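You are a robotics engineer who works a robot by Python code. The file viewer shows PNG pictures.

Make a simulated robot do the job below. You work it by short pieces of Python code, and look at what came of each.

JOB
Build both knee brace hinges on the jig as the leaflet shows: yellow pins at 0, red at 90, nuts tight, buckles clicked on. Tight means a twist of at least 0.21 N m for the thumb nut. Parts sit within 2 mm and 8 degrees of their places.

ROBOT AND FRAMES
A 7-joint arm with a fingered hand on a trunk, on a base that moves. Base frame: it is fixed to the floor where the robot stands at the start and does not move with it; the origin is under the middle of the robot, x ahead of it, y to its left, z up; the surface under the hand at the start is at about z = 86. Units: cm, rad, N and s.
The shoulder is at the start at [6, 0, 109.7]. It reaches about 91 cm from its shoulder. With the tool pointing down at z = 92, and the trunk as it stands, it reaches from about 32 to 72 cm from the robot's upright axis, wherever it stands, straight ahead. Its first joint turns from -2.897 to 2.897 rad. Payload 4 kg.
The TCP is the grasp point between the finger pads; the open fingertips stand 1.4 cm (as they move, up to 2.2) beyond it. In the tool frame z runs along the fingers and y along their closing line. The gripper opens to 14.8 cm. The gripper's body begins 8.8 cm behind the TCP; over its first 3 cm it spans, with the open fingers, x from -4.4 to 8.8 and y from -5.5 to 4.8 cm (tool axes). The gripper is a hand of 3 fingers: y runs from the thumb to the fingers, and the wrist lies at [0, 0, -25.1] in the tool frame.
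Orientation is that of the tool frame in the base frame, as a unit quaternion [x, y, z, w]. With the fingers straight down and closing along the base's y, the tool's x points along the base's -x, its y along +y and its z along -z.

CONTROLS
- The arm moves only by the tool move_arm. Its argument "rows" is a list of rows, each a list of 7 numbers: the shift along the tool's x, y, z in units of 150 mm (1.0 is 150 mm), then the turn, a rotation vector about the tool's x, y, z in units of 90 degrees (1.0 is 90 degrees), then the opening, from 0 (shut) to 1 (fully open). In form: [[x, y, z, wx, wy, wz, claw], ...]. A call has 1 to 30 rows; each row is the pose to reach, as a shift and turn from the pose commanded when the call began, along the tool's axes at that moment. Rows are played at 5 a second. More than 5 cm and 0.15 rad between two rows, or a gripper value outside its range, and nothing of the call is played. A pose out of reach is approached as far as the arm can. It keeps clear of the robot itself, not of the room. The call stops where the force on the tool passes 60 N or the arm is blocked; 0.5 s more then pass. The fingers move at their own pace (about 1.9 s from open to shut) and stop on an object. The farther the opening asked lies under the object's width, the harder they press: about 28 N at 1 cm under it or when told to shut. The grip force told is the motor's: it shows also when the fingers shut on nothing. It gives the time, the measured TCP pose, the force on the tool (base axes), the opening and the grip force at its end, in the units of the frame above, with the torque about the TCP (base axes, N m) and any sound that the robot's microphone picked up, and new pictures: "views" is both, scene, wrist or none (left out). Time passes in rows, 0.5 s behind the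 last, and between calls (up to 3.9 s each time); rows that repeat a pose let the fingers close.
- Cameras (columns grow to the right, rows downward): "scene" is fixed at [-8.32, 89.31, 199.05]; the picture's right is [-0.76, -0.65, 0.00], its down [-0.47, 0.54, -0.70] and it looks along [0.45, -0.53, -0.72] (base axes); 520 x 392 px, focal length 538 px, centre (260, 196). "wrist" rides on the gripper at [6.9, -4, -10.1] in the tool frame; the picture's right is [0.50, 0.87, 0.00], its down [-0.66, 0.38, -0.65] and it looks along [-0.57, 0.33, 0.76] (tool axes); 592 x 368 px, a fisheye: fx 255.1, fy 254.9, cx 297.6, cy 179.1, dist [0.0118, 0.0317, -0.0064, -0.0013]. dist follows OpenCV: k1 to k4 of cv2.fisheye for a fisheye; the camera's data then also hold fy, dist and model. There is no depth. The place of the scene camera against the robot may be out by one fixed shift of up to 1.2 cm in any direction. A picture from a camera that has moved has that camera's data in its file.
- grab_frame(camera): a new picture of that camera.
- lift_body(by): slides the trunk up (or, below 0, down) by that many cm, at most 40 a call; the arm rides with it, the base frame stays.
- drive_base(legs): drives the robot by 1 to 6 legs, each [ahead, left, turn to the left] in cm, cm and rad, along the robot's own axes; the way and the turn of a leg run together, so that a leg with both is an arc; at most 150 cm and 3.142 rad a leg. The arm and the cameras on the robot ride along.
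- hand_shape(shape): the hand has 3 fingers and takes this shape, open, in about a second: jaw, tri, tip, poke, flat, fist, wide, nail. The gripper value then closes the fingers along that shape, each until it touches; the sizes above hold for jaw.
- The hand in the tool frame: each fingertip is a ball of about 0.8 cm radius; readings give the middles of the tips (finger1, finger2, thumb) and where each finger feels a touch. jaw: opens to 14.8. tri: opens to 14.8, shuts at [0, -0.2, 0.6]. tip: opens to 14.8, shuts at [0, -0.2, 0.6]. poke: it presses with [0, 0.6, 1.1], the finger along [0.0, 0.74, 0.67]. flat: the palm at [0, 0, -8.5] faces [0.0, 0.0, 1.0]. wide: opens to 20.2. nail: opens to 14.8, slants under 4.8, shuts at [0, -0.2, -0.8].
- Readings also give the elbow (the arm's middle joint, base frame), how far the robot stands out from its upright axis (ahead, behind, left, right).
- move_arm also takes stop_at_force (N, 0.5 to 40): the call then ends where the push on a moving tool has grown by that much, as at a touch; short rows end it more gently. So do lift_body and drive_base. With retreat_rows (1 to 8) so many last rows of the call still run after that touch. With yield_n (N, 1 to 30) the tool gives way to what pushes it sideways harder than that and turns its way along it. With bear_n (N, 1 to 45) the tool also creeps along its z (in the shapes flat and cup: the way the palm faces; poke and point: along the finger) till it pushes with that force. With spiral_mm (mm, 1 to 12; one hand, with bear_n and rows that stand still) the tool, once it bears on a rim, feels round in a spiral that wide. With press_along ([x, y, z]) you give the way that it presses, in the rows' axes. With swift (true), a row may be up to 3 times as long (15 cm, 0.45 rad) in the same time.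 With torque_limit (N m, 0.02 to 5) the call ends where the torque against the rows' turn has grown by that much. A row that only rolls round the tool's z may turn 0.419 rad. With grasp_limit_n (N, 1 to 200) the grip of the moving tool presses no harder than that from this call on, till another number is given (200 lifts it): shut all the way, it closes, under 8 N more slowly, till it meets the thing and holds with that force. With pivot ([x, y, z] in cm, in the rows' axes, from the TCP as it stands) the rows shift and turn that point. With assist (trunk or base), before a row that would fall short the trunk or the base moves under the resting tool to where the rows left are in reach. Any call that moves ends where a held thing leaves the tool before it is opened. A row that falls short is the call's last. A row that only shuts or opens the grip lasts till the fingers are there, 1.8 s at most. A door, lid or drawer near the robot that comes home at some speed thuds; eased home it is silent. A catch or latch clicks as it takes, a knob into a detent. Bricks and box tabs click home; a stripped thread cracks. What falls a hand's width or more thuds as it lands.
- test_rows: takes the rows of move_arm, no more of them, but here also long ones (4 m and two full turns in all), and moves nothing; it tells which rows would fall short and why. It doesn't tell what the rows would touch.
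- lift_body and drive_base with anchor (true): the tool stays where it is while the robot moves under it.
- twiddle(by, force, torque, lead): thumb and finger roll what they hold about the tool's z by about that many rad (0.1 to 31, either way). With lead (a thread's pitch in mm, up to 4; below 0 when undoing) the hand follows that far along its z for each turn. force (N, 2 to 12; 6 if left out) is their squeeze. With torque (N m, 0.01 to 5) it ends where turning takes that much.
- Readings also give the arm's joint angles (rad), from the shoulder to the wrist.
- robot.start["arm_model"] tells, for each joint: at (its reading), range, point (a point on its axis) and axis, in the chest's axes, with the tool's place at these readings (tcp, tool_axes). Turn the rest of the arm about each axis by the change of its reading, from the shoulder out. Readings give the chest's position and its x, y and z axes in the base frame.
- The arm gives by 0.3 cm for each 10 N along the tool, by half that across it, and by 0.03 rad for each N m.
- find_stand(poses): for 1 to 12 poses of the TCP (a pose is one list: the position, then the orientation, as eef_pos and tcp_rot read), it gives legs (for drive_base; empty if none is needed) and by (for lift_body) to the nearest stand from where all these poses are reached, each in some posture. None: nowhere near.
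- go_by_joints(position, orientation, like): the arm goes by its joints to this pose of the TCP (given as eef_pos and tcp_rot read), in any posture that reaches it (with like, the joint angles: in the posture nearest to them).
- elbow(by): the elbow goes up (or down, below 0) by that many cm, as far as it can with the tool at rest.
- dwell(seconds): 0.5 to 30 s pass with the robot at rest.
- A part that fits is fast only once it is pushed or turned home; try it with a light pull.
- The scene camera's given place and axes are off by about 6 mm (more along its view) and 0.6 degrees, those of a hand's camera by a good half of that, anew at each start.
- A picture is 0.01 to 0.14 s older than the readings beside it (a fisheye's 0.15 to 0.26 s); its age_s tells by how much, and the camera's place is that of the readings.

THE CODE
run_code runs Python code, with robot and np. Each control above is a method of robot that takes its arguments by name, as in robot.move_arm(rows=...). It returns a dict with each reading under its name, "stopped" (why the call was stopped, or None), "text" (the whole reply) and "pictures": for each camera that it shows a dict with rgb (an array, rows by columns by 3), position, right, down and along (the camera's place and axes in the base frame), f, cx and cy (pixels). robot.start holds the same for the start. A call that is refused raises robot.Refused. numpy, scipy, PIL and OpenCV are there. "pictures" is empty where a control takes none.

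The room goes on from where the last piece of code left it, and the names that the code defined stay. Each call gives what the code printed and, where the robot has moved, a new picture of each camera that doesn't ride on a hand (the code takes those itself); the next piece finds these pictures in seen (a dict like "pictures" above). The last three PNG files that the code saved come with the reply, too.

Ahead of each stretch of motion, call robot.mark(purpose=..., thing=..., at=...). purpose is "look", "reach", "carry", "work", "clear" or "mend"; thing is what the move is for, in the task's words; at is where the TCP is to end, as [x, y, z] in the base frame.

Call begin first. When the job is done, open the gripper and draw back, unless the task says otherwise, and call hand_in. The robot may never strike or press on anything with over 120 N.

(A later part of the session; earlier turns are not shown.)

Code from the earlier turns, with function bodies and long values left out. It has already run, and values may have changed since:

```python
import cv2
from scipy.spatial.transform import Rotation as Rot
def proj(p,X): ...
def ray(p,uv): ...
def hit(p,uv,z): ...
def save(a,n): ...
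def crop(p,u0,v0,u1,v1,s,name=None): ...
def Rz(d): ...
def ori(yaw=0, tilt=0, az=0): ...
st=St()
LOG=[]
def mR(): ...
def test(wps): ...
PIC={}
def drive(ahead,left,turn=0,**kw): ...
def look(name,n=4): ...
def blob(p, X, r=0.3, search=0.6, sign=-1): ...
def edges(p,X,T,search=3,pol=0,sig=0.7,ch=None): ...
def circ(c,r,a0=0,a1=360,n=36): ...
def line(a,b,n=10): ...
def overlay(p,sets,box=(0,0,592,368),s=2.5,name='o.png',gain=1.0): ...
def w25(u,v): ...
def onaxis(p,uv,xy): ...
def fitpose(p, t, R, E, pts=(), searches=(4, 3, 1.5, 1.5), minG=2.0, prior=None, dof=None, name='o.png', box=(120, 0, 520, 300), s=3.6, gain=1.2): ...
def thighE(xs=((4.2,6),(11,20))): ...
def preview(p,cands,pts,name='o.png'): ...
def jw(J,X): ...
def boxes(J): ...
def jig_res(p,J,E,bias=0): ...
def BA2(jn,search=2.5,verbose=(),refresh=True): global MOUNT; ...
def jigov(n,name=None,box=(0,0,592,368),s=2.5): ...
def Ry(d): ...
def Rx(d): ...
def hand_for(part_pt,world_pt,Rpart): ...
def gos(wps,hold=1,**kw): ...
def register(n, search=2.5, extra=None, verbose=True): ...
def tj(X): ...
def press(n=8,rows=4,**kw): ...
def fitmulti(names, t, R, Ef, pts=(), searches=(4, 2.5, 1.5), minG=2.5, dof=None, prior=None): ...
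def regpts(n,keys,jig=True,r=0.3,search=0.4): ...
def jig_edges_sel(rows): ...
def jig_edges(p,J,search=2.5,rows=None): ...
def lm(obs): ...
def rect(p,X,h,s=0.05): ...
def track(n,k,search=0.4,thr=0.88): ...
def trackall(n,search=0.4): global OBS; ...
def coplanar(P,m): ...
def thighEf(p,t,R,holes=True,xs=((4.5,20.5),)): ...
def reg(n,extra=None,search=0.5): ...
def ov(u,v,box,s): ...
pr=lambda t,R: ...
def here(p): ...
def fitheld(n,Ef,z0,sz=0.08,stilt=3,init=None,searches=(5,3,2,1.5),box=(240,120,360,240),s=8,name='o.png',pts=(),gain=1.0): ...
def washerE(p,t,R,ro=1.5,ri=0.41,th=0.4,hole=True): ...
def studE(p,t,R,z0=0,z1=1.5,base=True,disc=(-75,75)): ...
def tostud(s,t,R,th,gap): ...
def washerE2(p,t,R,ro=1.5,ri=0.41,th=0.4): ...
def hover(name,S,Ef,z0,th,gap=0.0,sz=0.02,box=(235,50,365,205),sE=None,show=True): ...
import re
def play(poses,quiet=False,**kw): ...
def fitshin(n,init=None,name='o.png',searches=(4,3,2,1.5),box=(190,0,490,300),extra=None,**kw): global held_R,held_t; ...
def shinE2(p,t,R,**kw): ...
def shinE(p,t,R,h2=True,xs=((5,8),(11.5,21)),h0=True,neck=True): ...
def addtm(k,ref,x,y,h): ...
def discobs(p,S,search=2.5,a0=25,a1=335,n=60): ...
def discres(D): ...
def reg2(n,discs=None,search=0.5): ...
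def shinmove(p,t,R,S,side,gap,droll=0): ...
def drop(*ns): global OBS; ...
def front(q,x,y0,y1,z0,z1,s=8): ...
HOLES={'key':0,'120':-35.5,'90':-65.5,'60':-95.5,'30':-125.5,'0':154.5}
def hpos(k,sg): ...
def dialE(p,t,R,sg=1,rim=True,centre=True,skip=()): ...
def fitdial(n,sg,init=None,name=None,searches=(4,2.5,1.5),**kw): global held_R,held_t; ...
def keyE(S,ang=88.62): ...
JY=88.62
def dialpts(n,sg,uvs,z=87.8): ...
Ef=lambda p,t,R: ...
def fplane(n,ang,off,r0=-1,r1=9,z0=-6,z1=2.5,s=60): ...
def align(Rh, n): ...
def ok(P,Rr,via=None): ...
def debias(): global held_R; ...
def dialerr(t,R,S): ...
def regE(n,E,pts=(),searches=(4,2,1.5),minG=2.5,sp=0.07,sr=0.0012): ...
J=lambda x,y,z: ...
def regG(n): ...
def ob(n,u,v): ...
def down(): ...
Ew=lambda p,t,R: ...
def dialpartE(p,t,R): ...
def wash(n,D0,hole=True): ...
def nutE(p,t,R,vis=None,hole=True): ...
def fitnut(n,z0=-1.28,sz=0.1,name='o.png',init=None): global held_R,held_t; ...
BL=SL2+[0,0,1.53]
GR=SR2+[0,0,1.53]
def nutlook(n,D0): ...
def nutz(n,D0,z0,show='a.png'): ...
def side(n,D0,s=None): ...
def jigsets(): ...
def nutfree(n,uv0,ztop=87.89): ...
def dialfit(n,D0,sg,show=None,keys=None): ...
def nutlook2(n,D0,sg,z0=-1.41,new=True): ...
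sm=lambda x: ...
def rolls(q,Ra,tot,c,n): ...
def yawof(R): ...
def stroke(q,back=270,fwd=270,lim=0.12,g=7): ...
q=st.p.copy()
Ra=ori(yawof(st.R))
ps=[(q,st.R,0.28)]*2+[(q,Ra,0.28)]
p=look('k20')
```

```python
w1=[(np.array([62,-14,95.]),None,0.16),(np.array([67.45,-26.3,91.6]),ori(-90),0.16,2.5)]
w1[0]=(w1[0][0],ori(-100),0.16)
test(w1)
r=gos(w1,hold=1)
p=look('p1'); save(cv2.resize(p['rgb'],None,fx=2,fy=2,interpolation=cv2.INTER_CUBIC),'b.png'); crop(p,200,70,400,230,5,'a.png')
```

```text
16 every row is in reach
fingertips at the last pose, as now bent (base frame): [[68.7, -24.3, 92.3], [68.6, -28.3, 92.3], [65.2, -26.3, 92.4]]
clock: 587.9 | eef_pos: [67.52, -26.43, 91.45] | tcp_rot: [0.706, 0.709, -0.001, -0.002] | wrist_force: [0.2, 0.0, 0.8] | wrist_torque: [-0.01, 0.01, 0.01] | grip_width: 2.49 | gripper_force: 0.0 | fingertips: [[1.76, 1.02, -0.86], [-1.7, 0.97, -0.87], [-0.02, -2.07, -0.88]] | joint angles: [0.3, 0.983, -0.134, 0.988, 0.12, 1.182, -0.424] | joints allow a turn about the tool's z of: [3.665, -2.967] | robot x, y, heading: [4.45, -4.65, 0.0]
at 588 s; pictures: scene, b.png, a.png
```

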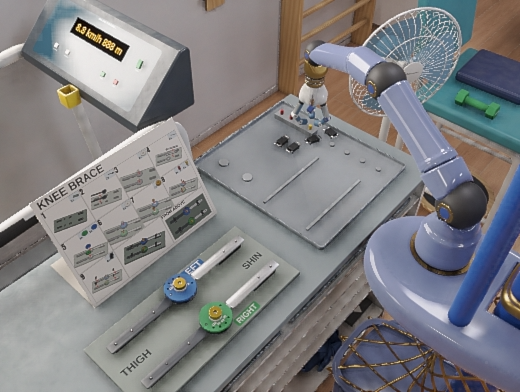

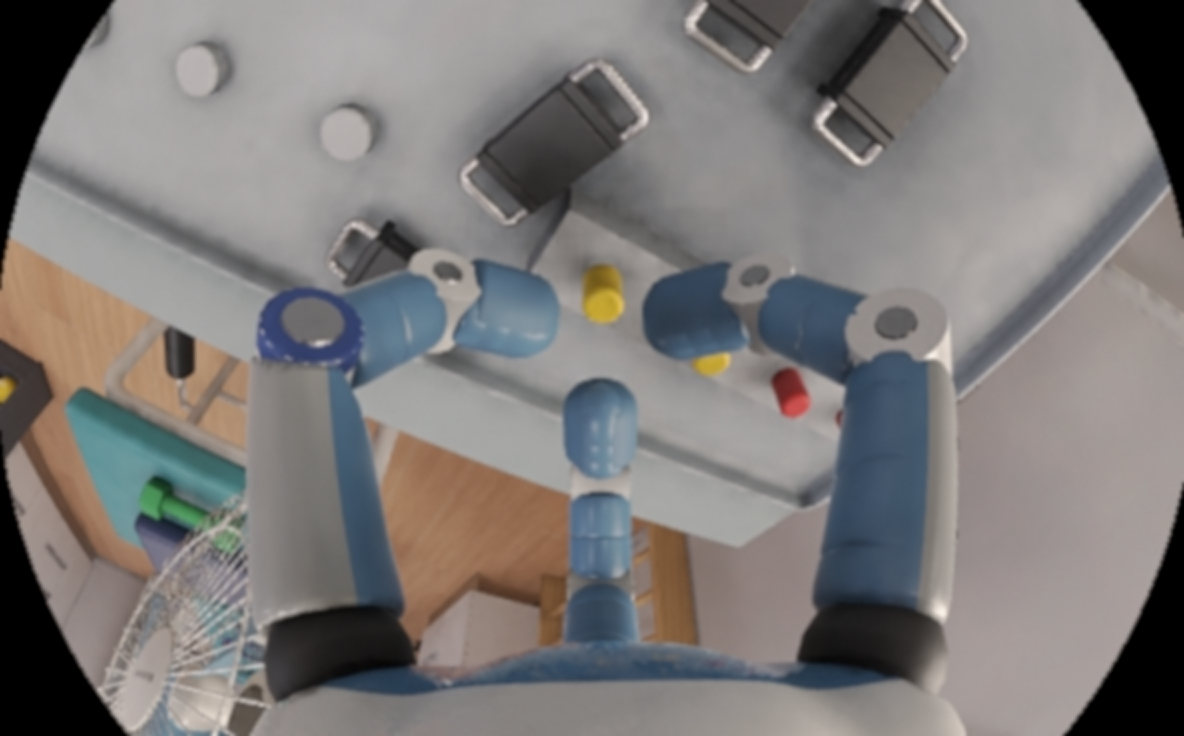

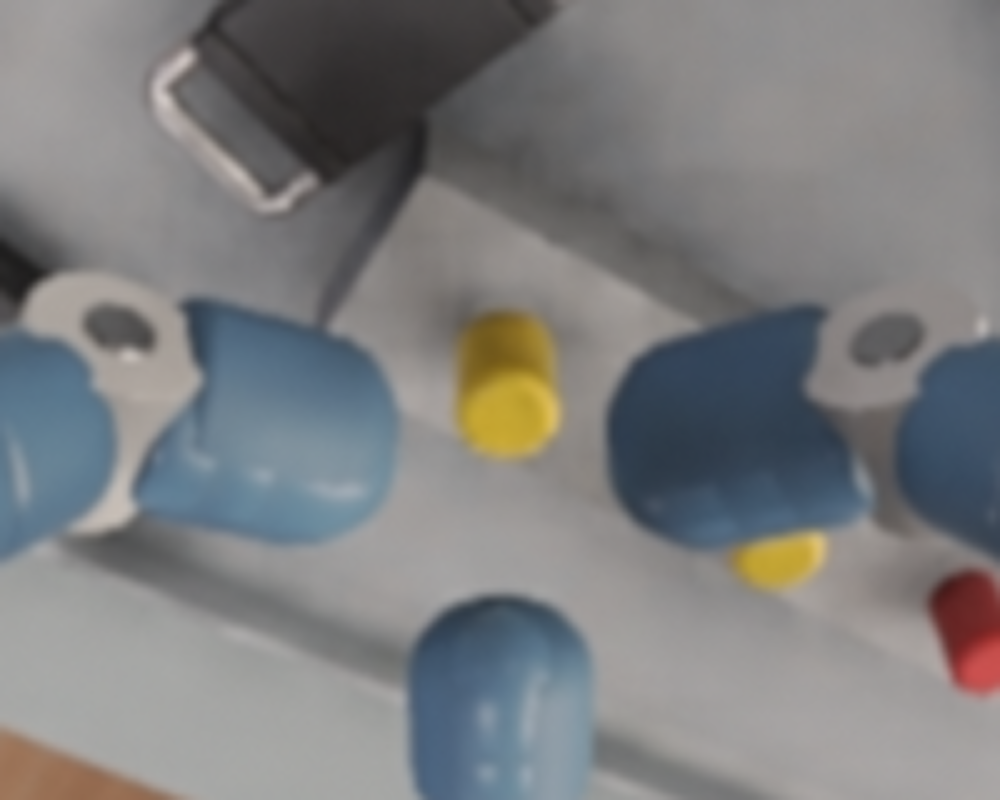

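```python
PR,PH=0.55,1.45; SRad,SLen=0.25,1.5
YCH=(0.5,0.5,-1); RCH=(1,-0.5,-0.5)
def pinE(p,t,R,ch=YCH,head=(0,1,2),shaft=False,r=None,h=None):
    r=PR if r is None else r; h=PH if h is None else h
    c=R.T@(p['position']-t); a=np.degrees(np.arctan2(c[1],c[0])); D=np.hypot(c[0],c[1]); E=[]
    u=lambda an:np.array([np.cos(np.radians(an)),np.sin(np.radians(an)),0])
    b=np.degrees(np.arccos(r/D))
    if 0 in head: E.append(circ((0,0,-0.04),r-0.02,a+100,a+260,10)+(0,0.3,ch))
    if 1 in head: E.append(circ((0,0,-h+0.03),r-0.01,a-65,a+65,8)+(0,0.3,ch))
    if 2 in head:
        for s in(1,-1): E.append(line(r*u(a+s*b)-[0,0,0.1],r*u(a+s*b)-[0,0,h-0.15],5)+(0,0.3,ch))
    if shaft:
        for s in(1,-1): E.append(line(SRad*u(a+s*88)-[0,0,h+0.75],SRad*u(a+s*88)-[0,0,h+SLen-0.1],5)+(0,0.3))
        E.append(circ((0,0,-h-SLen),SRad,a-60,a+60,5)+(0,0.3))
    return E
def pts(E,t,R): return np.vstack([e[0]@R.T+t for e in E])
p=PIC['p1']
t=hit(p,np.array([200+511/5,70+413/5]),89.8); print(t)
for r_,h_ in((0.5,1.45),(0.55,1.45),(0.6,1.45),(0.55,1.6),(0.55,1.3),(0.6,1.6)):
    print(r_,h_,end=' '); t1,_=fitmulti(['p1'],t,np.eye(3),lambda p,t,R:pinE(p,t,R,r=r_,h=h_),searches=(3,2,1.5),dof=(1,1,0,0,0,0))
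t1,_=fitmulti(['p1'],t,np.eye(3),pinE,searches=(3,2,1.5),dof=(1,1,0,0,0,0))
overlay(p,[pts(pinE(p,t1,np.eye(3)),t1,np.eye(3))],(275,120,330,175),14,'a.png'); print(t1-p['P'],p['P'])
```

```text
[ 67.843 -26.45   89.8  ]
0.5 1.45 fit t [ 67.84 -26.44  89.8 ] ypr [0. 0. 0.] med 0.26
0.55 1.45 fit t [ 67.807 -26.526  89.8  ] ypr [0. 0. 0.] med 1.15
0.6 1.45 fit t [ 67.804 -26.523  89.8  ] ypr [0. 0. 0.] med 1.08
0.55 1.6 fit t [ 67.829 -26.556  89.8  ] ypr [0. 0. 0.] med 0.66
0.55 1.3 fit t [ 67.822 -26.548  89.8  ] ypr [0. 0. 0.] med 0.55
0.6 1.6 fit t [ 67.795 -26.501  89.8  ] ypr [0. 0. 0.] med 0.5
fit t [ 67.807 -26.526  89.8  ] ypr [0. 0. 0.] med 1.15
[ 0.276 -0.158 -1.582] [ 67.531 -26.368  91.382]
at 588 s; pictures: a.png
```

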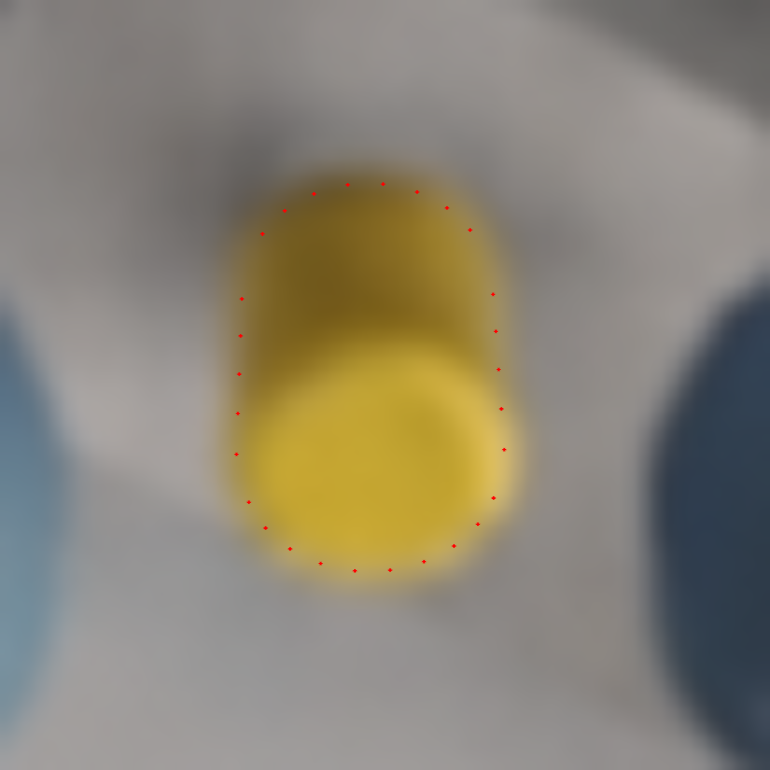

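```python
PR,PH=0.575,1.55
tg=st.p+[0.2,-0.06,0]; tg[2]=88.75
r=gos([(tg+[0,0,1.7],None,None),(tg,None,None)],v=1.0,hold=1,stop_at_force=2.5)
p=look('p2')
def pinfree(ns,t0,ch=YCH,dofz=0,show='a.png',head=(0,1,2)):
    Ef=lambda p,t,R:pinE(p,t,R,ch,head=head)
    t,_=fitmulti(ns,t0,np.eye(3),Ef,searches=(5,3,2,1.5),dof=(1,1,dofz,0,0,0)); p=PIC[ns[-1]]
    if show: overlay(p,[pts(Ef(p,t,np.eye(3)),t,np.eye(3))],(250,120,350,220),8,show)
    print('pin-hand',t-p['P'],'hand',p['P']); return t
t=pinfree(['p2'],np.array([67.8,-26.5,89.8])); t=pinfree(['p1','p2'],t,dofz=1)
```

```text
clock: 589.6 | eef_pos: [67.58, -26.33, 88.64] | tcp_rot: [0.707, 0.708, -0.002, -0.002] | wrist_force: [-0.6, -0.9, 0.6] | wrist_torque: [-0.01, -0.04, 0.01] | grip_width: 2.49 | gripper_force: 0.0 | fingertips: [[1.76, 1.02, -0.86], [-1.7, 0.97, -0.87], [-0.02, -2.07, -0.88]] | joint angles: [0.302, 1.025, -0.131, 0.993, 0.122, 1.134, -0.424] | joints allow a turn about the tool's z of: [3.665, -2.967] | robot x, y, heading: [4.45, -4.65, 0.0]
fit t [ 67.637 -26.41   89.8  ] ypr [0. 0. 0.] med 0.57
pin-hand [ 0.016 -0.038  1.167] hand [ 67.622 -26.373  88.633]
fit t [ 68.023 -26.949  89.098] ypr [0. 0. 0.] med 1.06
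pin-hand [ 0.402 -0.577  0.465] hand [ 67.622 -26.373  88.633]
at 590 s; pictures: scene, a.png
```

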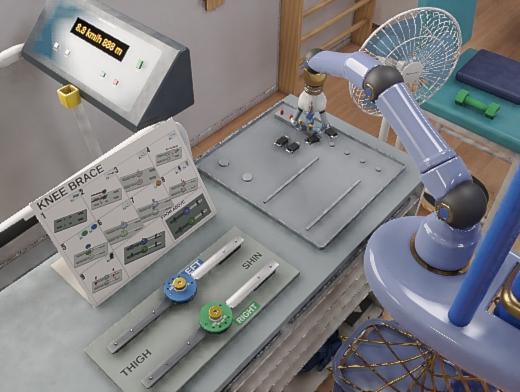

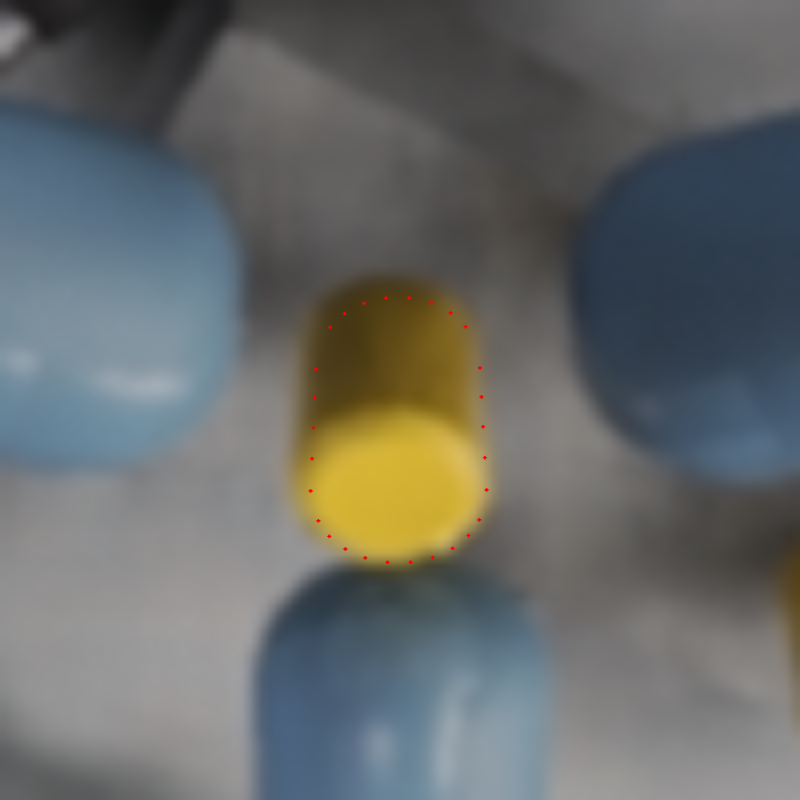

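```python
q=st.p+[0,0,-0.28]
r=play([(st.p+[0,0,-0.15],st.R,0.14),(q,st.R,0.12)]+[(q,st.R,0)]*6,grasp_limit_n=8)
p=look('p3'); t=pinfree(['p3'],np.array([67.64,-26.41,89.8]),head=(0,1))
```

```text
clock: 592.1 | eef_pos: [67.67, -26.34, 88.44] | tcp_rot: [0.707, 0.708, -0.002, -0.001] | wrist_force: [-0.6, 0.2, -0.3] | mean force: [-0.26, -0.07, -0.01] | wrist_torque: [-0.02, 0.02, -0.04] | grip_width: 0.95 | gripper_force: 8.0 | fingertips: [[1.0, 0.6, -0.84], [-0.98, 0.62, -0.85], [0.05, -1.19, -0.89]] | touch: [[0.41, 0.3, -0.87], [-0.53, 0.3, -0.91], [-0.01, -0.63, -0.81]] | joint angles: [0.302, 1.028, -0.131, 0.993, 0.122, 1.131, -0.422] | joints allow a turn about the tool's z of: [3.665, -2.967] | robot x, y, heading: [4.45, -4.65, 0.0]
fit t [ 67.867 -26.558  89.8  ] ypr [0. 0. 0.] med 0.14
pin-hand [ 0.192 -0.204  1.365] hand [ 67.675 -26.354  88.435]
at 592 s; pictures: scene, a.png
```

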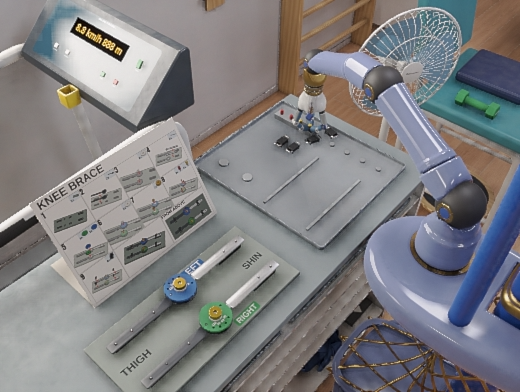

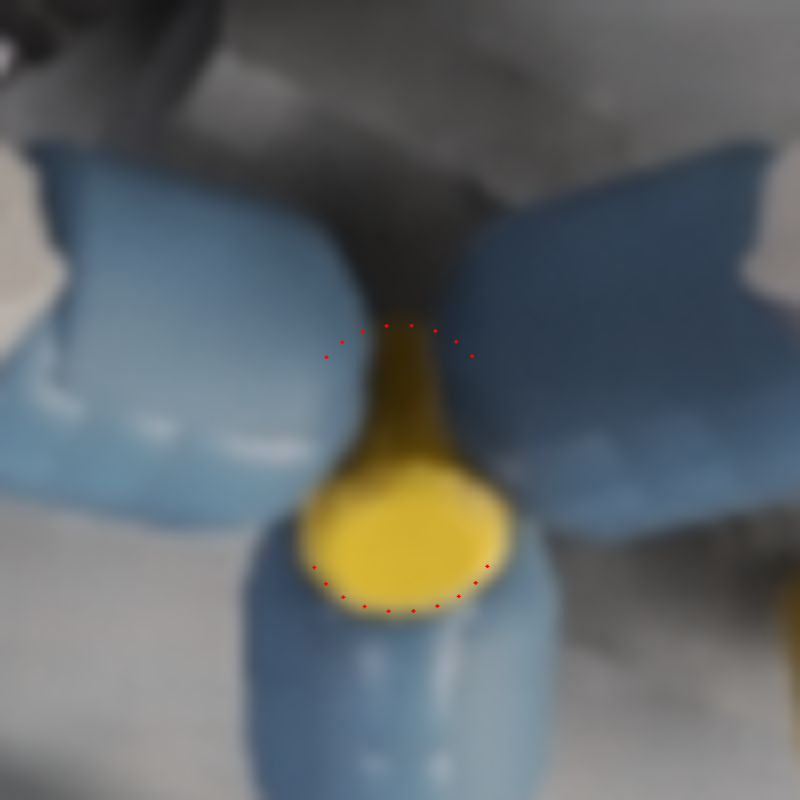

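```python
H={('b',k):BL+Rz(JY)@hpos(k,1) for k in HOLES}; H.update({('g',k):GR+Rz(JY)@hpos(k,-1) for k in HOLES})
print(H['b','0'],H['g','0'],H['b','90'],H['g','90'])
robot.mark(purpose='carry',thing='first yellow pin',at=[float(x) for x in H['b','0']])
a=st.p.copy()
r=gos([(a+[0,0,2.2],None,None,0.6),(a+[0,0,3.6],None,None,1.0)],hold=0,stop_at_force=6)
p=look('p4'); crop(p,250,110,350,210,9,'a.png')
```

```text
[52.182 42.455 90.951] [42.678 42.693 90.951] [56.298 46.308 90.951] [38.753 46.741 90.951]
clock: 594.2 | eef_pos: [67.7, -26.2, 91.97] | tcp_rot: [0.707, 0.708, -0.002, -0.002] | wrist_force: [-0.7, -1.1, -1.1] | wrist_torque: [-0.01, 0.01, 0.03] | grip_width: 0.94 | gripper_force: 8.5 | fingertips: [[1.0, 0.6, -0.84], [-0.98, 0.62, -0.85], [0.05, -1.19, -0.89]] | touch: [[0.52, 0.3, -0.88], [-0.46, 0.35, -0.92], [0.0, -0.68, -0.8]] | joint angles: [0.3, 0.983, -0.133, 0.97, 0.117, 1.199, -0.417] | joints allow a turn about the tool's z of: [3.665, -2.967] | robot x, y, heading: [4.45, -4.65, 0.0]
at 594 s; pictures: scene, a.png
```

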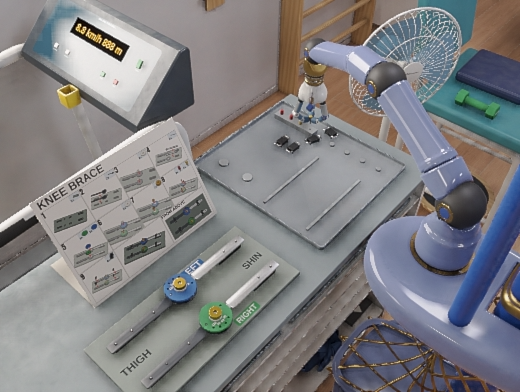

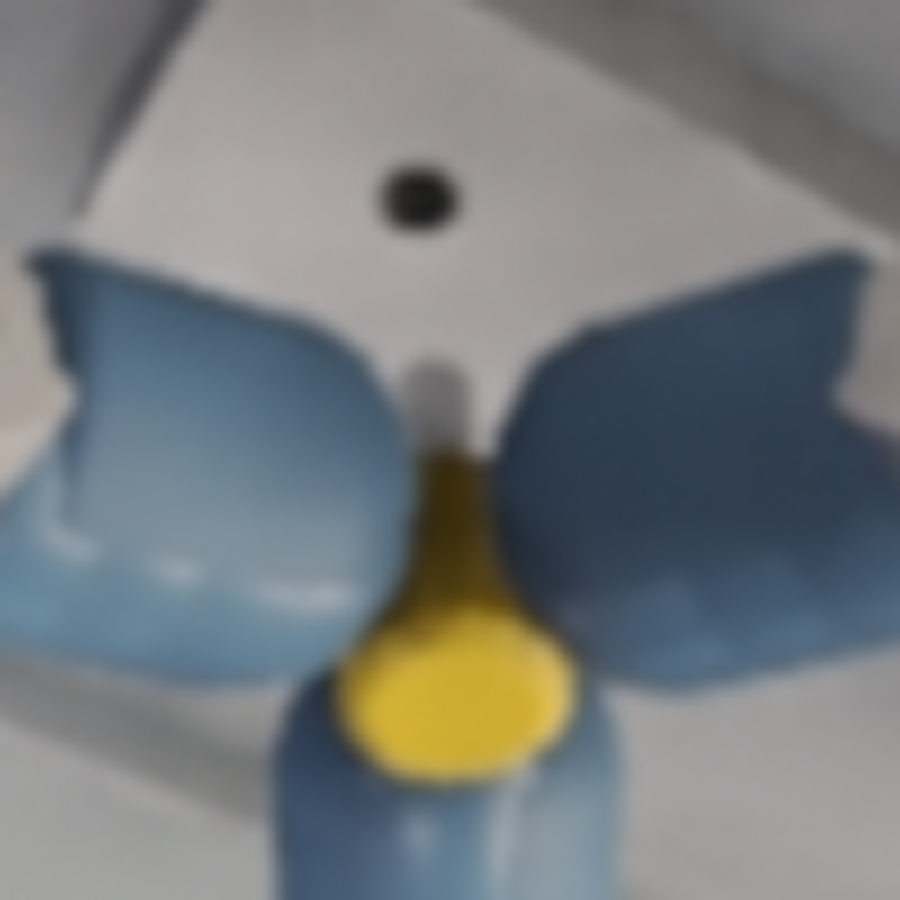

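```python
p=PIC['p4']
ax=np.array([p['P']+p['R']@np.array([0,0,z]) for z in np.arange(-2,4.01,0.5)])
print(np.round(proj(p,ax),1))
uv,w=blob(p,hit(p,np.array([250+420/9,110+200/9]),88.4),0.27,0.4)
for z in (88.3,88.4,88.5,88.6): print(z,hit(p,uv,z)-PIC['p3']['P'])
def intool(p,uv,z):
    d=p['R'].T@ray(p,np.array(uv,float)); d=np.ravel(d); c=p['R'].T@(p['position']-p['P']); return c+d*(z-c[2])/d[2]
for z in (-1.5,-1.6,-1.7): print('top',intool(p,(250+(458-4)/9,110+(693-4)/9),z))
for z in (-0.2,-0.1,0,0.1): print('headbot edge',intool(p,(250+(450-4)/9,110+(450-4)/9),z))
for z in (1.2,1.3,1.4,1.5,1.6): print('tip edge',intool(p,(250+(436-4)/9,110+(360-4)/9),z))
overlay(p,[ax],(275,125,325,205),11,'a.png')
```

```text
[[298.5 193.5]
 [298.4 186.1]
 [298.4 179.2]
 [298.3 172.6]
 [298.3 166.5]
 [298.2 160.7]
 [298.2 155.2]
 [298.1 150. ]
 [298.1 145.2]
 [298.  140.6]
 [298.  136.2]
 [297.9 132.1]
 [297.9 128.2]]
88.3 [-0.064  0.008 -0.135]
88.4 [-0.093  0.059 -0.035]
88.5 [-0.121  0.109  0.065]
88.6 [-0.15   0.16   0.165]
top [ 0.024  0.096 -1.5  ]
top [ 0.102  0.049 -1.6  ]
top [ 0.181  0.001 -1.7  ]
headbot edge [ 0.544 -0.243 -0.2  ]
headbot edge [ 0.48  -0.204 -0.1  ]
headbot edge [ 0.417 -0.166 -0.   ]
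headbot edge [ 0.353 -0.128  0.1  ]
tip edge [ 0.201 -0.125  1.2  ]
tip edge [ 0.143 -0.091  1.3  ]
tip edge [ 0.084 -0.056  1.4  ]
tip edge [ 0.025 -0.022  1.5  ]
tip edge [-0.034  0.013  1.6  ]
at 594 s; pictures: a.png
```

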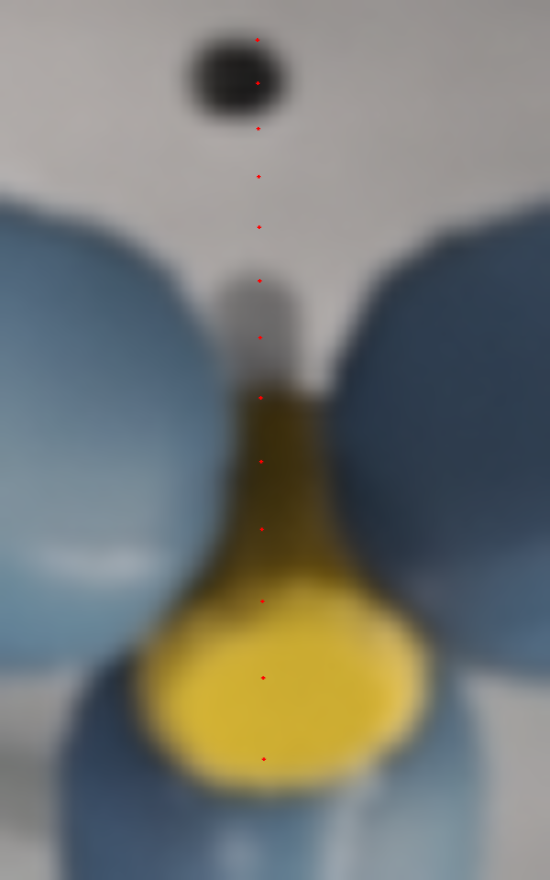

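```python
tg=H['b','0']+[0,0,2.25]
w1=[(st.p+[-1.5,3,2.5],None,None,2.5),(np.array([55,10,96.5]),ori(-55),None,4),(tg+[0,-3,2.6],ori(-27),None,3.5),(tg,None,None,1.5)]
test(w1)
r=gos(w1,hold=1)
p=look('p5'); reg('p5')
overlay(p,[np.vstack([circ(H['b',k],0.27,n=10)[0] for k in HOLES]),circ(BL,3.875,n=60)[0]],(200,50,400,230),5,'a.png')
```

```text
24 every row is in reach
fingertips at the last pose, as now bent (base frame): [[51.6, 43.4, 94.0], [53.4, 42.5, 94.0], [51.7, 41.4, 94.0]]
clock: 599.4 | eef_pos: [52.04, 42.37, 93.18] | tcp_rot: [0.236, 0.972, 0.001, 0.0] | wrist_force: [1.0, 1.1, -0.2] | wrist_torque: [-0.01, 0.02, -0.02] | grip_width: 0.88 | gripper_force: 7.9 | fingertips: [[1.03, 0.51, -0.86], [-0.98, 0.62, -0.85], [0.05, -1.19, -0.89]] | touch: [[0.56, 0.38, -0.96], [-0.46, 0.26, -0.83], [-0.02, -0.59, -0.98]] | joint angles: [-0.775, 1.044, 0.173, 0.817, -0.154, 1.29, -0.188] | joints allow a turn about the tool's z of: [3.491, -2.967] | robot x, y, heading: [4.45, -4.65, 0.0]
reg p5 0 [ 0.075 -0.152  0.15 ] [-0.25  -0.003  0.038] sd [0.011 0.028 0.016] med 0.15 cmd-act [-0.02   0.179 -0.065]
{'jH': 0.09, 'jG': 0.07, 'jS': 0.09, 'jN': 0.06, 'jHI': 0.08, 'js0': 0.11, 'js1': 0.06, 'js2': 0.07, 'js3': 0.04}
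at 599 s; pictures: scene, a.png
```

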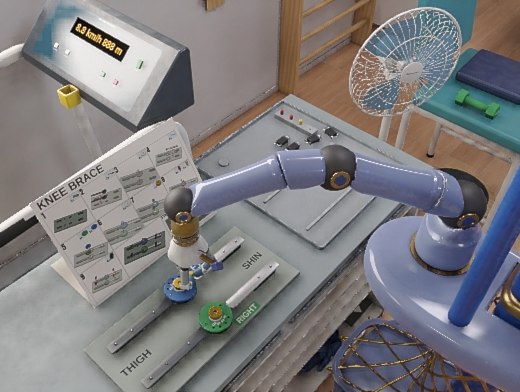

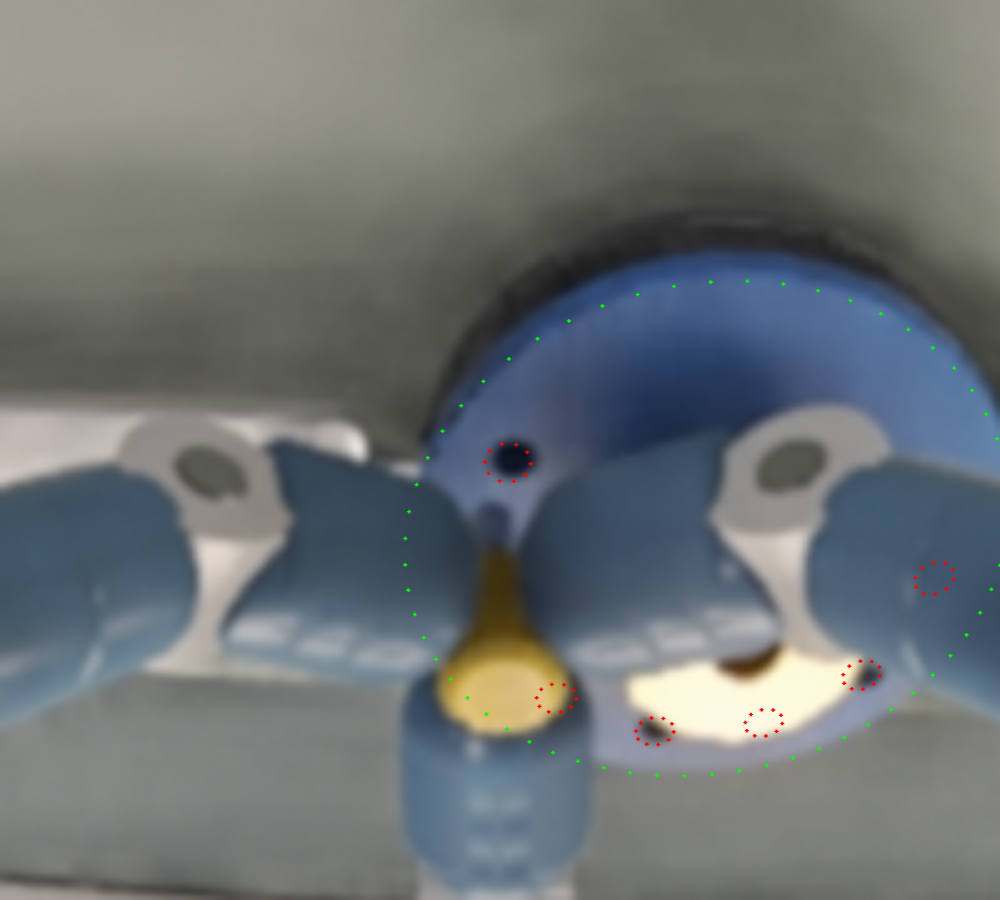

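```python
tipT=np.array([0.0,-0.01,1.23])
def holefit(n,H0):
    p=PIC[n]; uv,w=blob(p,H0,0.27,0.45); h=hit(p,uv,H0[2])
    h,_=fitmulti([n],h,np.eye(3),lambda p,t,R:[circ((0,0,-0.02),0.27,0,360,16)+(0,0.3)],searches=(2,1.5),dof=(1,1,0,0,0,0)); return h
def pinlook(n,H0,new=True,fit=True):
    if new: look(n); reg(n)
    p=PIC[n]; h=holefit(n,H0) if fit else H0; tip=p['P']+p['R']@tipT; d=h-tip; print('hole',h-H0,'move',d,'P',p['P'])
    overlay(p,[circ(h,0.27,n=12)[0],circ(tip,0.2,n=12)[0],np.array([tip+[0,0,d[2]]])],(270,120,330,205),10,'a.png',gain=1.5); return d
d=pinlook('p5',H['b','0'],new=False)
```

```text
fit t [52.145 42.518 90.951] ypr [0. 0. 0.] med 1.18
hole [-0.037  0.063  0.   ] move [-0.052  0.25  -1.085] P [52.202 42.276 93.265]
at 599 s; pictures: a.png
```

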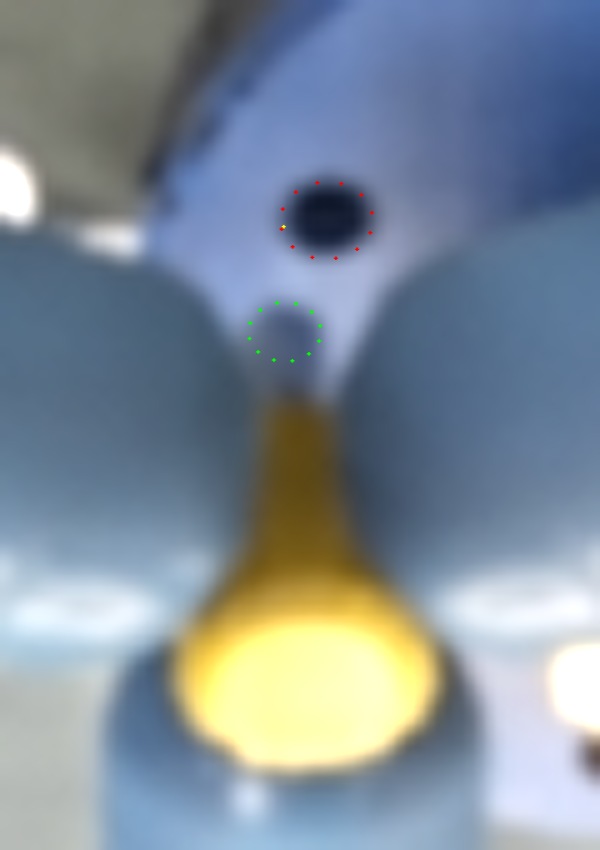

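```python
a=st.p.copy(); Hc=H['b','0']+[-0.037,0.063,0]
r=gos([(a+[d[0]*0.8,d[1]*0.8,-0.72],None,None)],v=0.4,smooth=0.3,hold=1,stop_at_force=2)
d=pinlook('p6',Hc,fit=False)
```

```text
clock: 600.4 | eef_pos: [52.15, 42.51, 92.25] | tcp_rot: [0.236, 0.972, 0.002, 0.0] | wrist_force: [-0.7, 0.1, 0.0] | wrist_torque: [0.0, 0.01, -0.02] | grip_width: 0.88 | gripper_force: 7.6 | fingertips: [[1.03, 0.51, -0.86], [-0.98, 0.62, -0.85], [0.05, -1.19, -0.89]] | touch: [[0.53, 0.34, -0.94], [-0.58, 0.32, -0.84], [-0.03, -0.57, -0.92]] | joint angles: [-0.778, 1.061, 0.173, 0.806, -0.154, 1.281, -0.188] | joints allow a turn about the tool's z of: [3.491, -2.967] | robot x, y, heading: [4.45, -4.65, 0.0]
reg p6 0 [ 0.009 -0.109  0.078] [-0.16   0.043 -0.403] sd [0.011 0.027 0.015] med 0.14 cmd-act [-0.064  0.088  0.102]
{'jH': 0.1, 'jG': 0.06, 'jS': 0.04, 'jHI': 0.06, 'js0': 0.07, 'js1': 0.1, 'js2': 0.08, 'js3': 0.04}
hole [0. 0. 0.] move [-0.054 -0.044 -0.198] P [52.205 42.567 92.378]
at 600 s; pictures: scene, a.png
```

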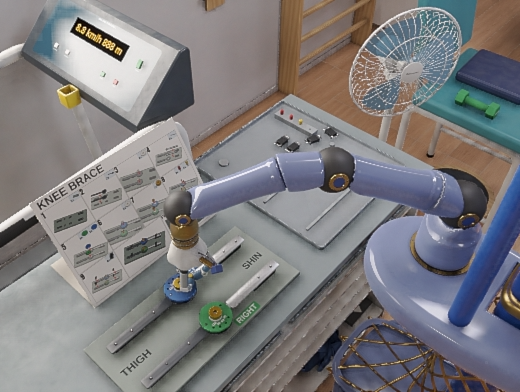

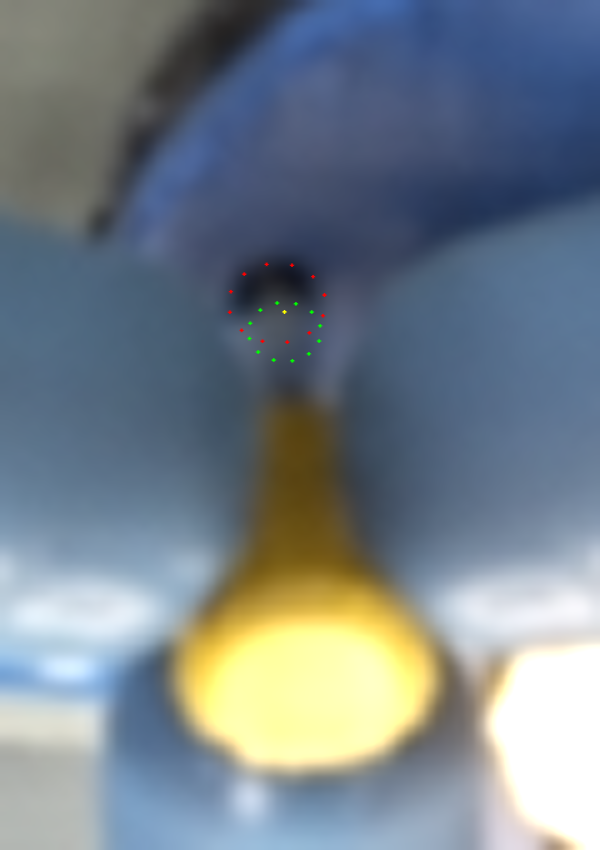

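```python
a=st.p+[-0.04,-0.05,0]
r=play([(a+[0,0,-z],st.R,0) for z in (0.05,0.15,0.25,0.38,0.52,0.68,0.85,1.02,1.18,1.3,1.42,1.52)],stop_at_force=2.5)
d=pinlook('p7',Hc,fit=False)
```

```text
clock: 603.1 | eef_pos: [52.23, 42.54, 90.93] | tcp_rot: [0.236, 0.972, 0.002, 0.0] | wrist_force: [-0.4, -1.5, 2.0] | wrist_torque: [0.0, -0.03, 0.0] | grip_width: 0.72 | gripper_force: 8.5 | fingertips: [[1.03, 0.51, -0.86], [-0.89, 0.56, -0.84], [0.0, -1.15, -0.95]] | touch: [[0.54, 0.34, -0.19], [-0.54, 0.31, -0.2], [-0.02, -0.59, -0.26]] | joint angles: [-0.777, 1.072, 0.171, 0.831, -0.155, 1.246, -0.185] | joints allow a turn about the tool's z of: [3.491, -2.967] | robot x, y, heading: [4.45, -4.65, 0.0]
reg p7 0 [-0.02  -0.034  0.107] [-0.626  0.269 -0.33 ] sd [0.011 0.031 0.016] med 0.29 cmd-act [-0.089  0.057 -0.027]
{'jH': 0.14, 'jG': 0.08, 'jS': 0.11, 'jHI': 0.12, 'jl0': 1.2, 'js2': 0.12, 'js3': 0.08}
hole [0. 0. 0.] move [-0.039 -0.025  1.193] P [52.19  42.548 90.988]
at 603 s; pictures: scene, a.png
```

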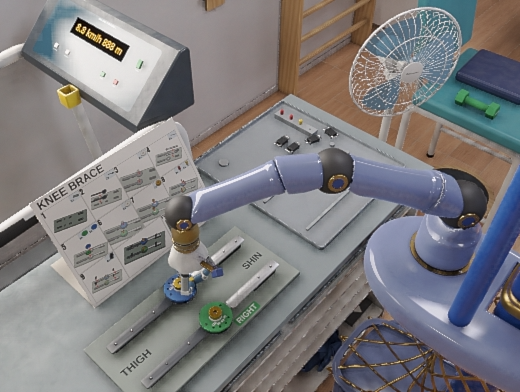

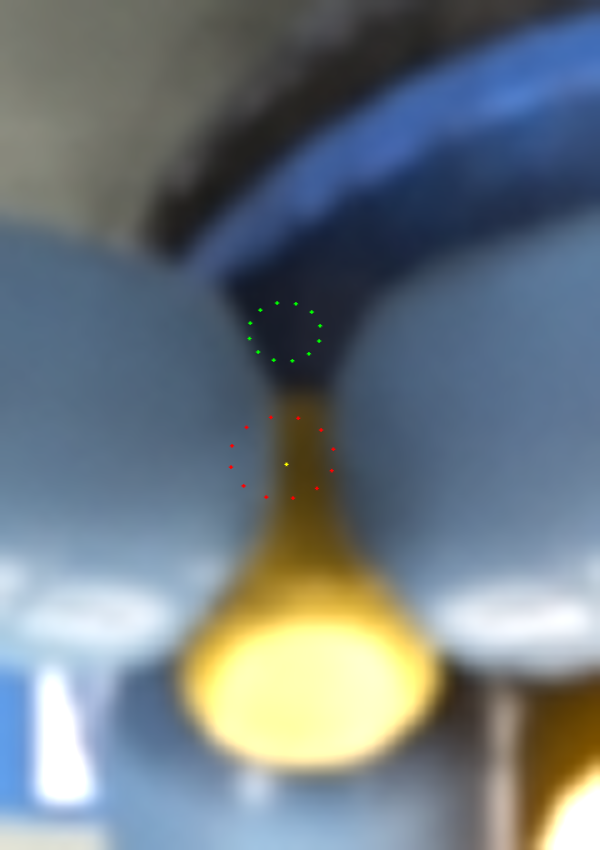

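```python
robot.mark(purpose='clear',thing='first yellow pin',at=[52.2,42.5,93.3])
a=st.p.copy()
r=play([(a+[0,0,0.05],st.R,0.13),(a+[0,0,0.1],st.R,0.15),(a+[0,0,0.15],st.R,0.15)]+[(a+[0,0,z],st.R,0.15) for z in (0.6,1.3,1.9,2.3,2.4)])
p=look('p8'); reg('p8')
def pinseat(n,Hc,ch=YCH,show='a.png',head=(0,1,2)):
    p=PIC[n]; Ef=lambda p,t,R:pinE(p,t,R,ch,head=head)
    t,_=fitmulti([n],Hc+[0,0,PH],np.eye(3),Ef,searches=(5,3,2,1.5),dof=(1,1,1,0,0,0),prior=lambda t,R:(t-Hc)[:2]/0.02)
    print('top over dial',t-Hc); uv=proj(p,t).astype(int)
    overlay(p,[pts(Ef(p,t,np.eye(3)),t,np.eye(3)),circ(Hc,PR,n=16)[0]],(uv[0]-35,uv[1]-45,uv[0]+35,uv[1]+25),12,show); return t
PH=1.45
t=pinseat('p8',Hc)
```

```text
clock: 605.9 | eef_pos: [52.04, 42.58, 93.36] | tcp_rot: [0.236, 0.972, 0.002, 0.0] | wrist_force: [-0.6, 0.0, -0.2] | wrist_torque: [0.0, 0.0, 0.0] | grip_width: 2.21 | gripper_force: 0.0 | fingertips: [[1.71, 0.9, -0.79], [-1.72, 0.96, -0.9], [-0.09, -1.87, -0.77]] | joint angles: [-0.778, 1.049, 0.173, 0.801, -0.154, 1.299, -0.188] | joints allow a turn about the tool's z of: [3.491, -2.967] | robot x, y, heading: [4.45, -4.65, 0.0]
reg p8 0 [ 0.127  0.03  -0.064] [ 0.172 -0.107 -0.363] sd [0.01  0.026 0.014] med 0.15 cmd-act [-0.132 -0.075  0.122]
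{'jH': 0.14, 'jG': 0.06, 'jT': 0.1, 'jS': 0.1, 'jN': 0.0, 'jHI': 0.03, 'js0': 0.14, 'js1': 0.06, 'js2': 0.08, 'js3': 0.09}
fit t [52.14  42.584 92.492] ypr [0. 0. 0.] med 0.25
top over dial [-0.005  0.066  1.541]
at 606 s; pictures: scene, a.png
```

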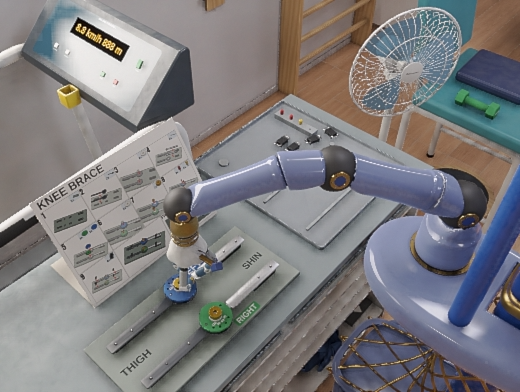

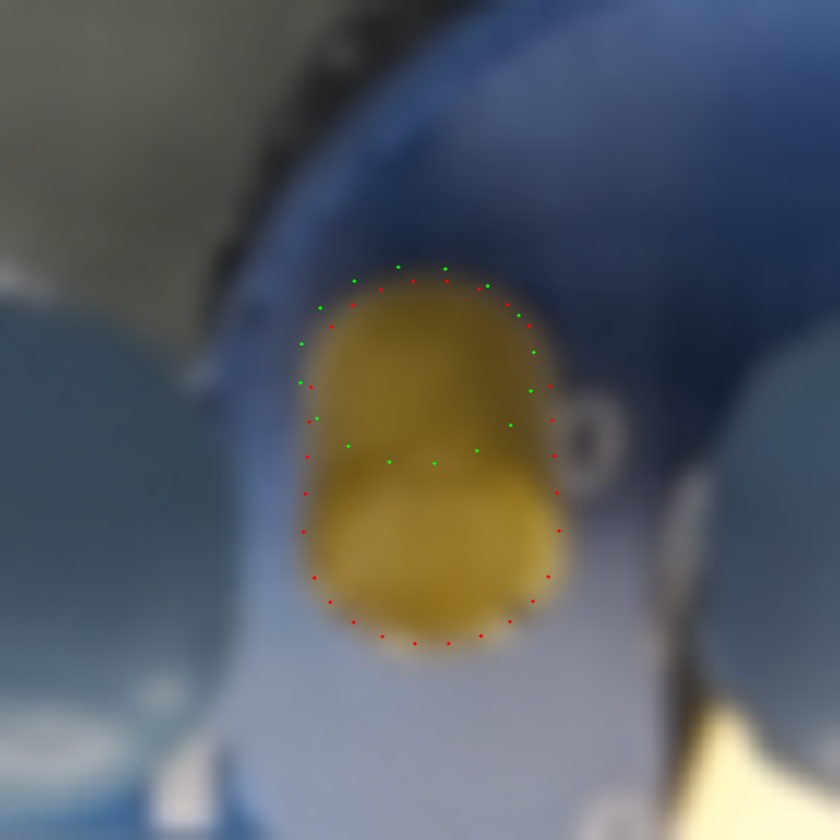

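```python
Y2=np.array([71.67,-26.43,89.95])
robot.mark(purpose='reach',thing='second yellow pin',at=[71.67,-26.43,88.45])
w1=[(st.p+[0,-2,2.6],None,0.16,2.5),(np.array([56,10,96.5]),ori(-50),None,4),(np.array([70,-23,94.]),ori(-90),None,4),(np.array([71.62,-26.38,90.8]),None,None,2)]
test(w1)
r=gos(w1,hold=1)
p=look('p9'); t=pinfree(['p9'],Y2)
```

```text
22 every row is in reach
fingertips at the last pose, as now bent (base frame): [[72.6, -24.7, 91.5], [72.6, -28.1, 91.6], [69.7, -26.4, 91.5]]
clock: 610.9 | eef_pos: [71.72, -26.41, 90.69] | tcp_rot: [0.706, 0.708, -0.001, 0.003] | wrist_force: [0.1, -0.7, 0.1] | wrist_torque: [0.01, -0.05, -0.01] | grip_width: 2.21 | gripper_force: 0.0 | fingertips: [[1.71, 0.9, -0.79], [-1.72, 0.96, -0.9], [-0.09, -1.87, -0.77]] | joint angles: [0.307, 1.19, -0.11, 0.595, 0.103, 1.358, -0.374] | joints allow a turn about the tool's z of: [3.491, -2.793] | robot x, y, heading: [4.45, -4.65, 0.0]
fit t [ 71.6   -26.393  89.95 ] ypr [0. 0. 0.] med 0.46
pin-hand [-0.081 -0.066 -0.715] hand [ 71.681 -26.327  90.665]
at 611 s; pictures: scene, a.png
```

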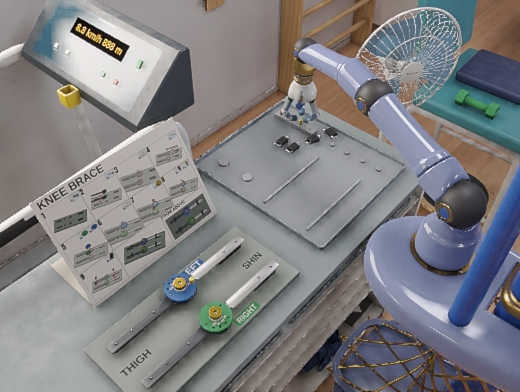

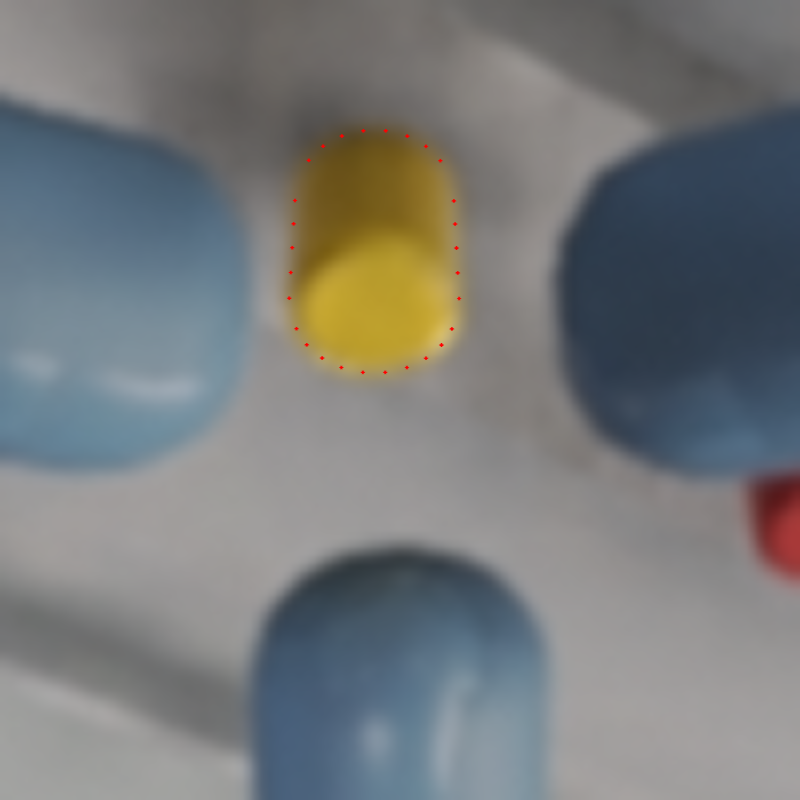

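```python
tg=st.p+[-0.14,-0.09,0]; tg[2]=88.6
r=gos([(tg+[0,0,1.3],None,None),(tg,None,0.14)],v=0.9,hold=0,stop_at_force=2.5)
p=look('p10'); t=pinfree(['p10'],t)
```

```text
clock: 612.3 | eef_pos: [71.51, -26.37, 88.5] | tcp_rot: [0.706, 0.708, -0.001, 0.003] | wrist_force: [-0.2, 0.0, 0.3] | wrist_torque: [-0.01, -0.01, 0.02] | grip_width: 2.16 | gripper_force: 0.1 | fingertips: [[1.55, 0.99, -0.78], [-1.72, 0.96, -0.9], [0.01, -1.72, -0.79]] | joint angles: [0.309, 1.203, -0.108, 0.637, 0.103, 1.302, -0.379] | joints allow a turn about the tool's z of: [3.491, -2.793] | robot x, y, heading: [4.45, -4.65, 0.0]
fit t [ 71.7   -26.262  89.95 ] ypr [0. 0. 0.] med 0.32
pin-hand [0.136 0.13  1.439] hand [ 71.564 -26.392  88.511]
at 612 s; pictures: scene, a.png
```

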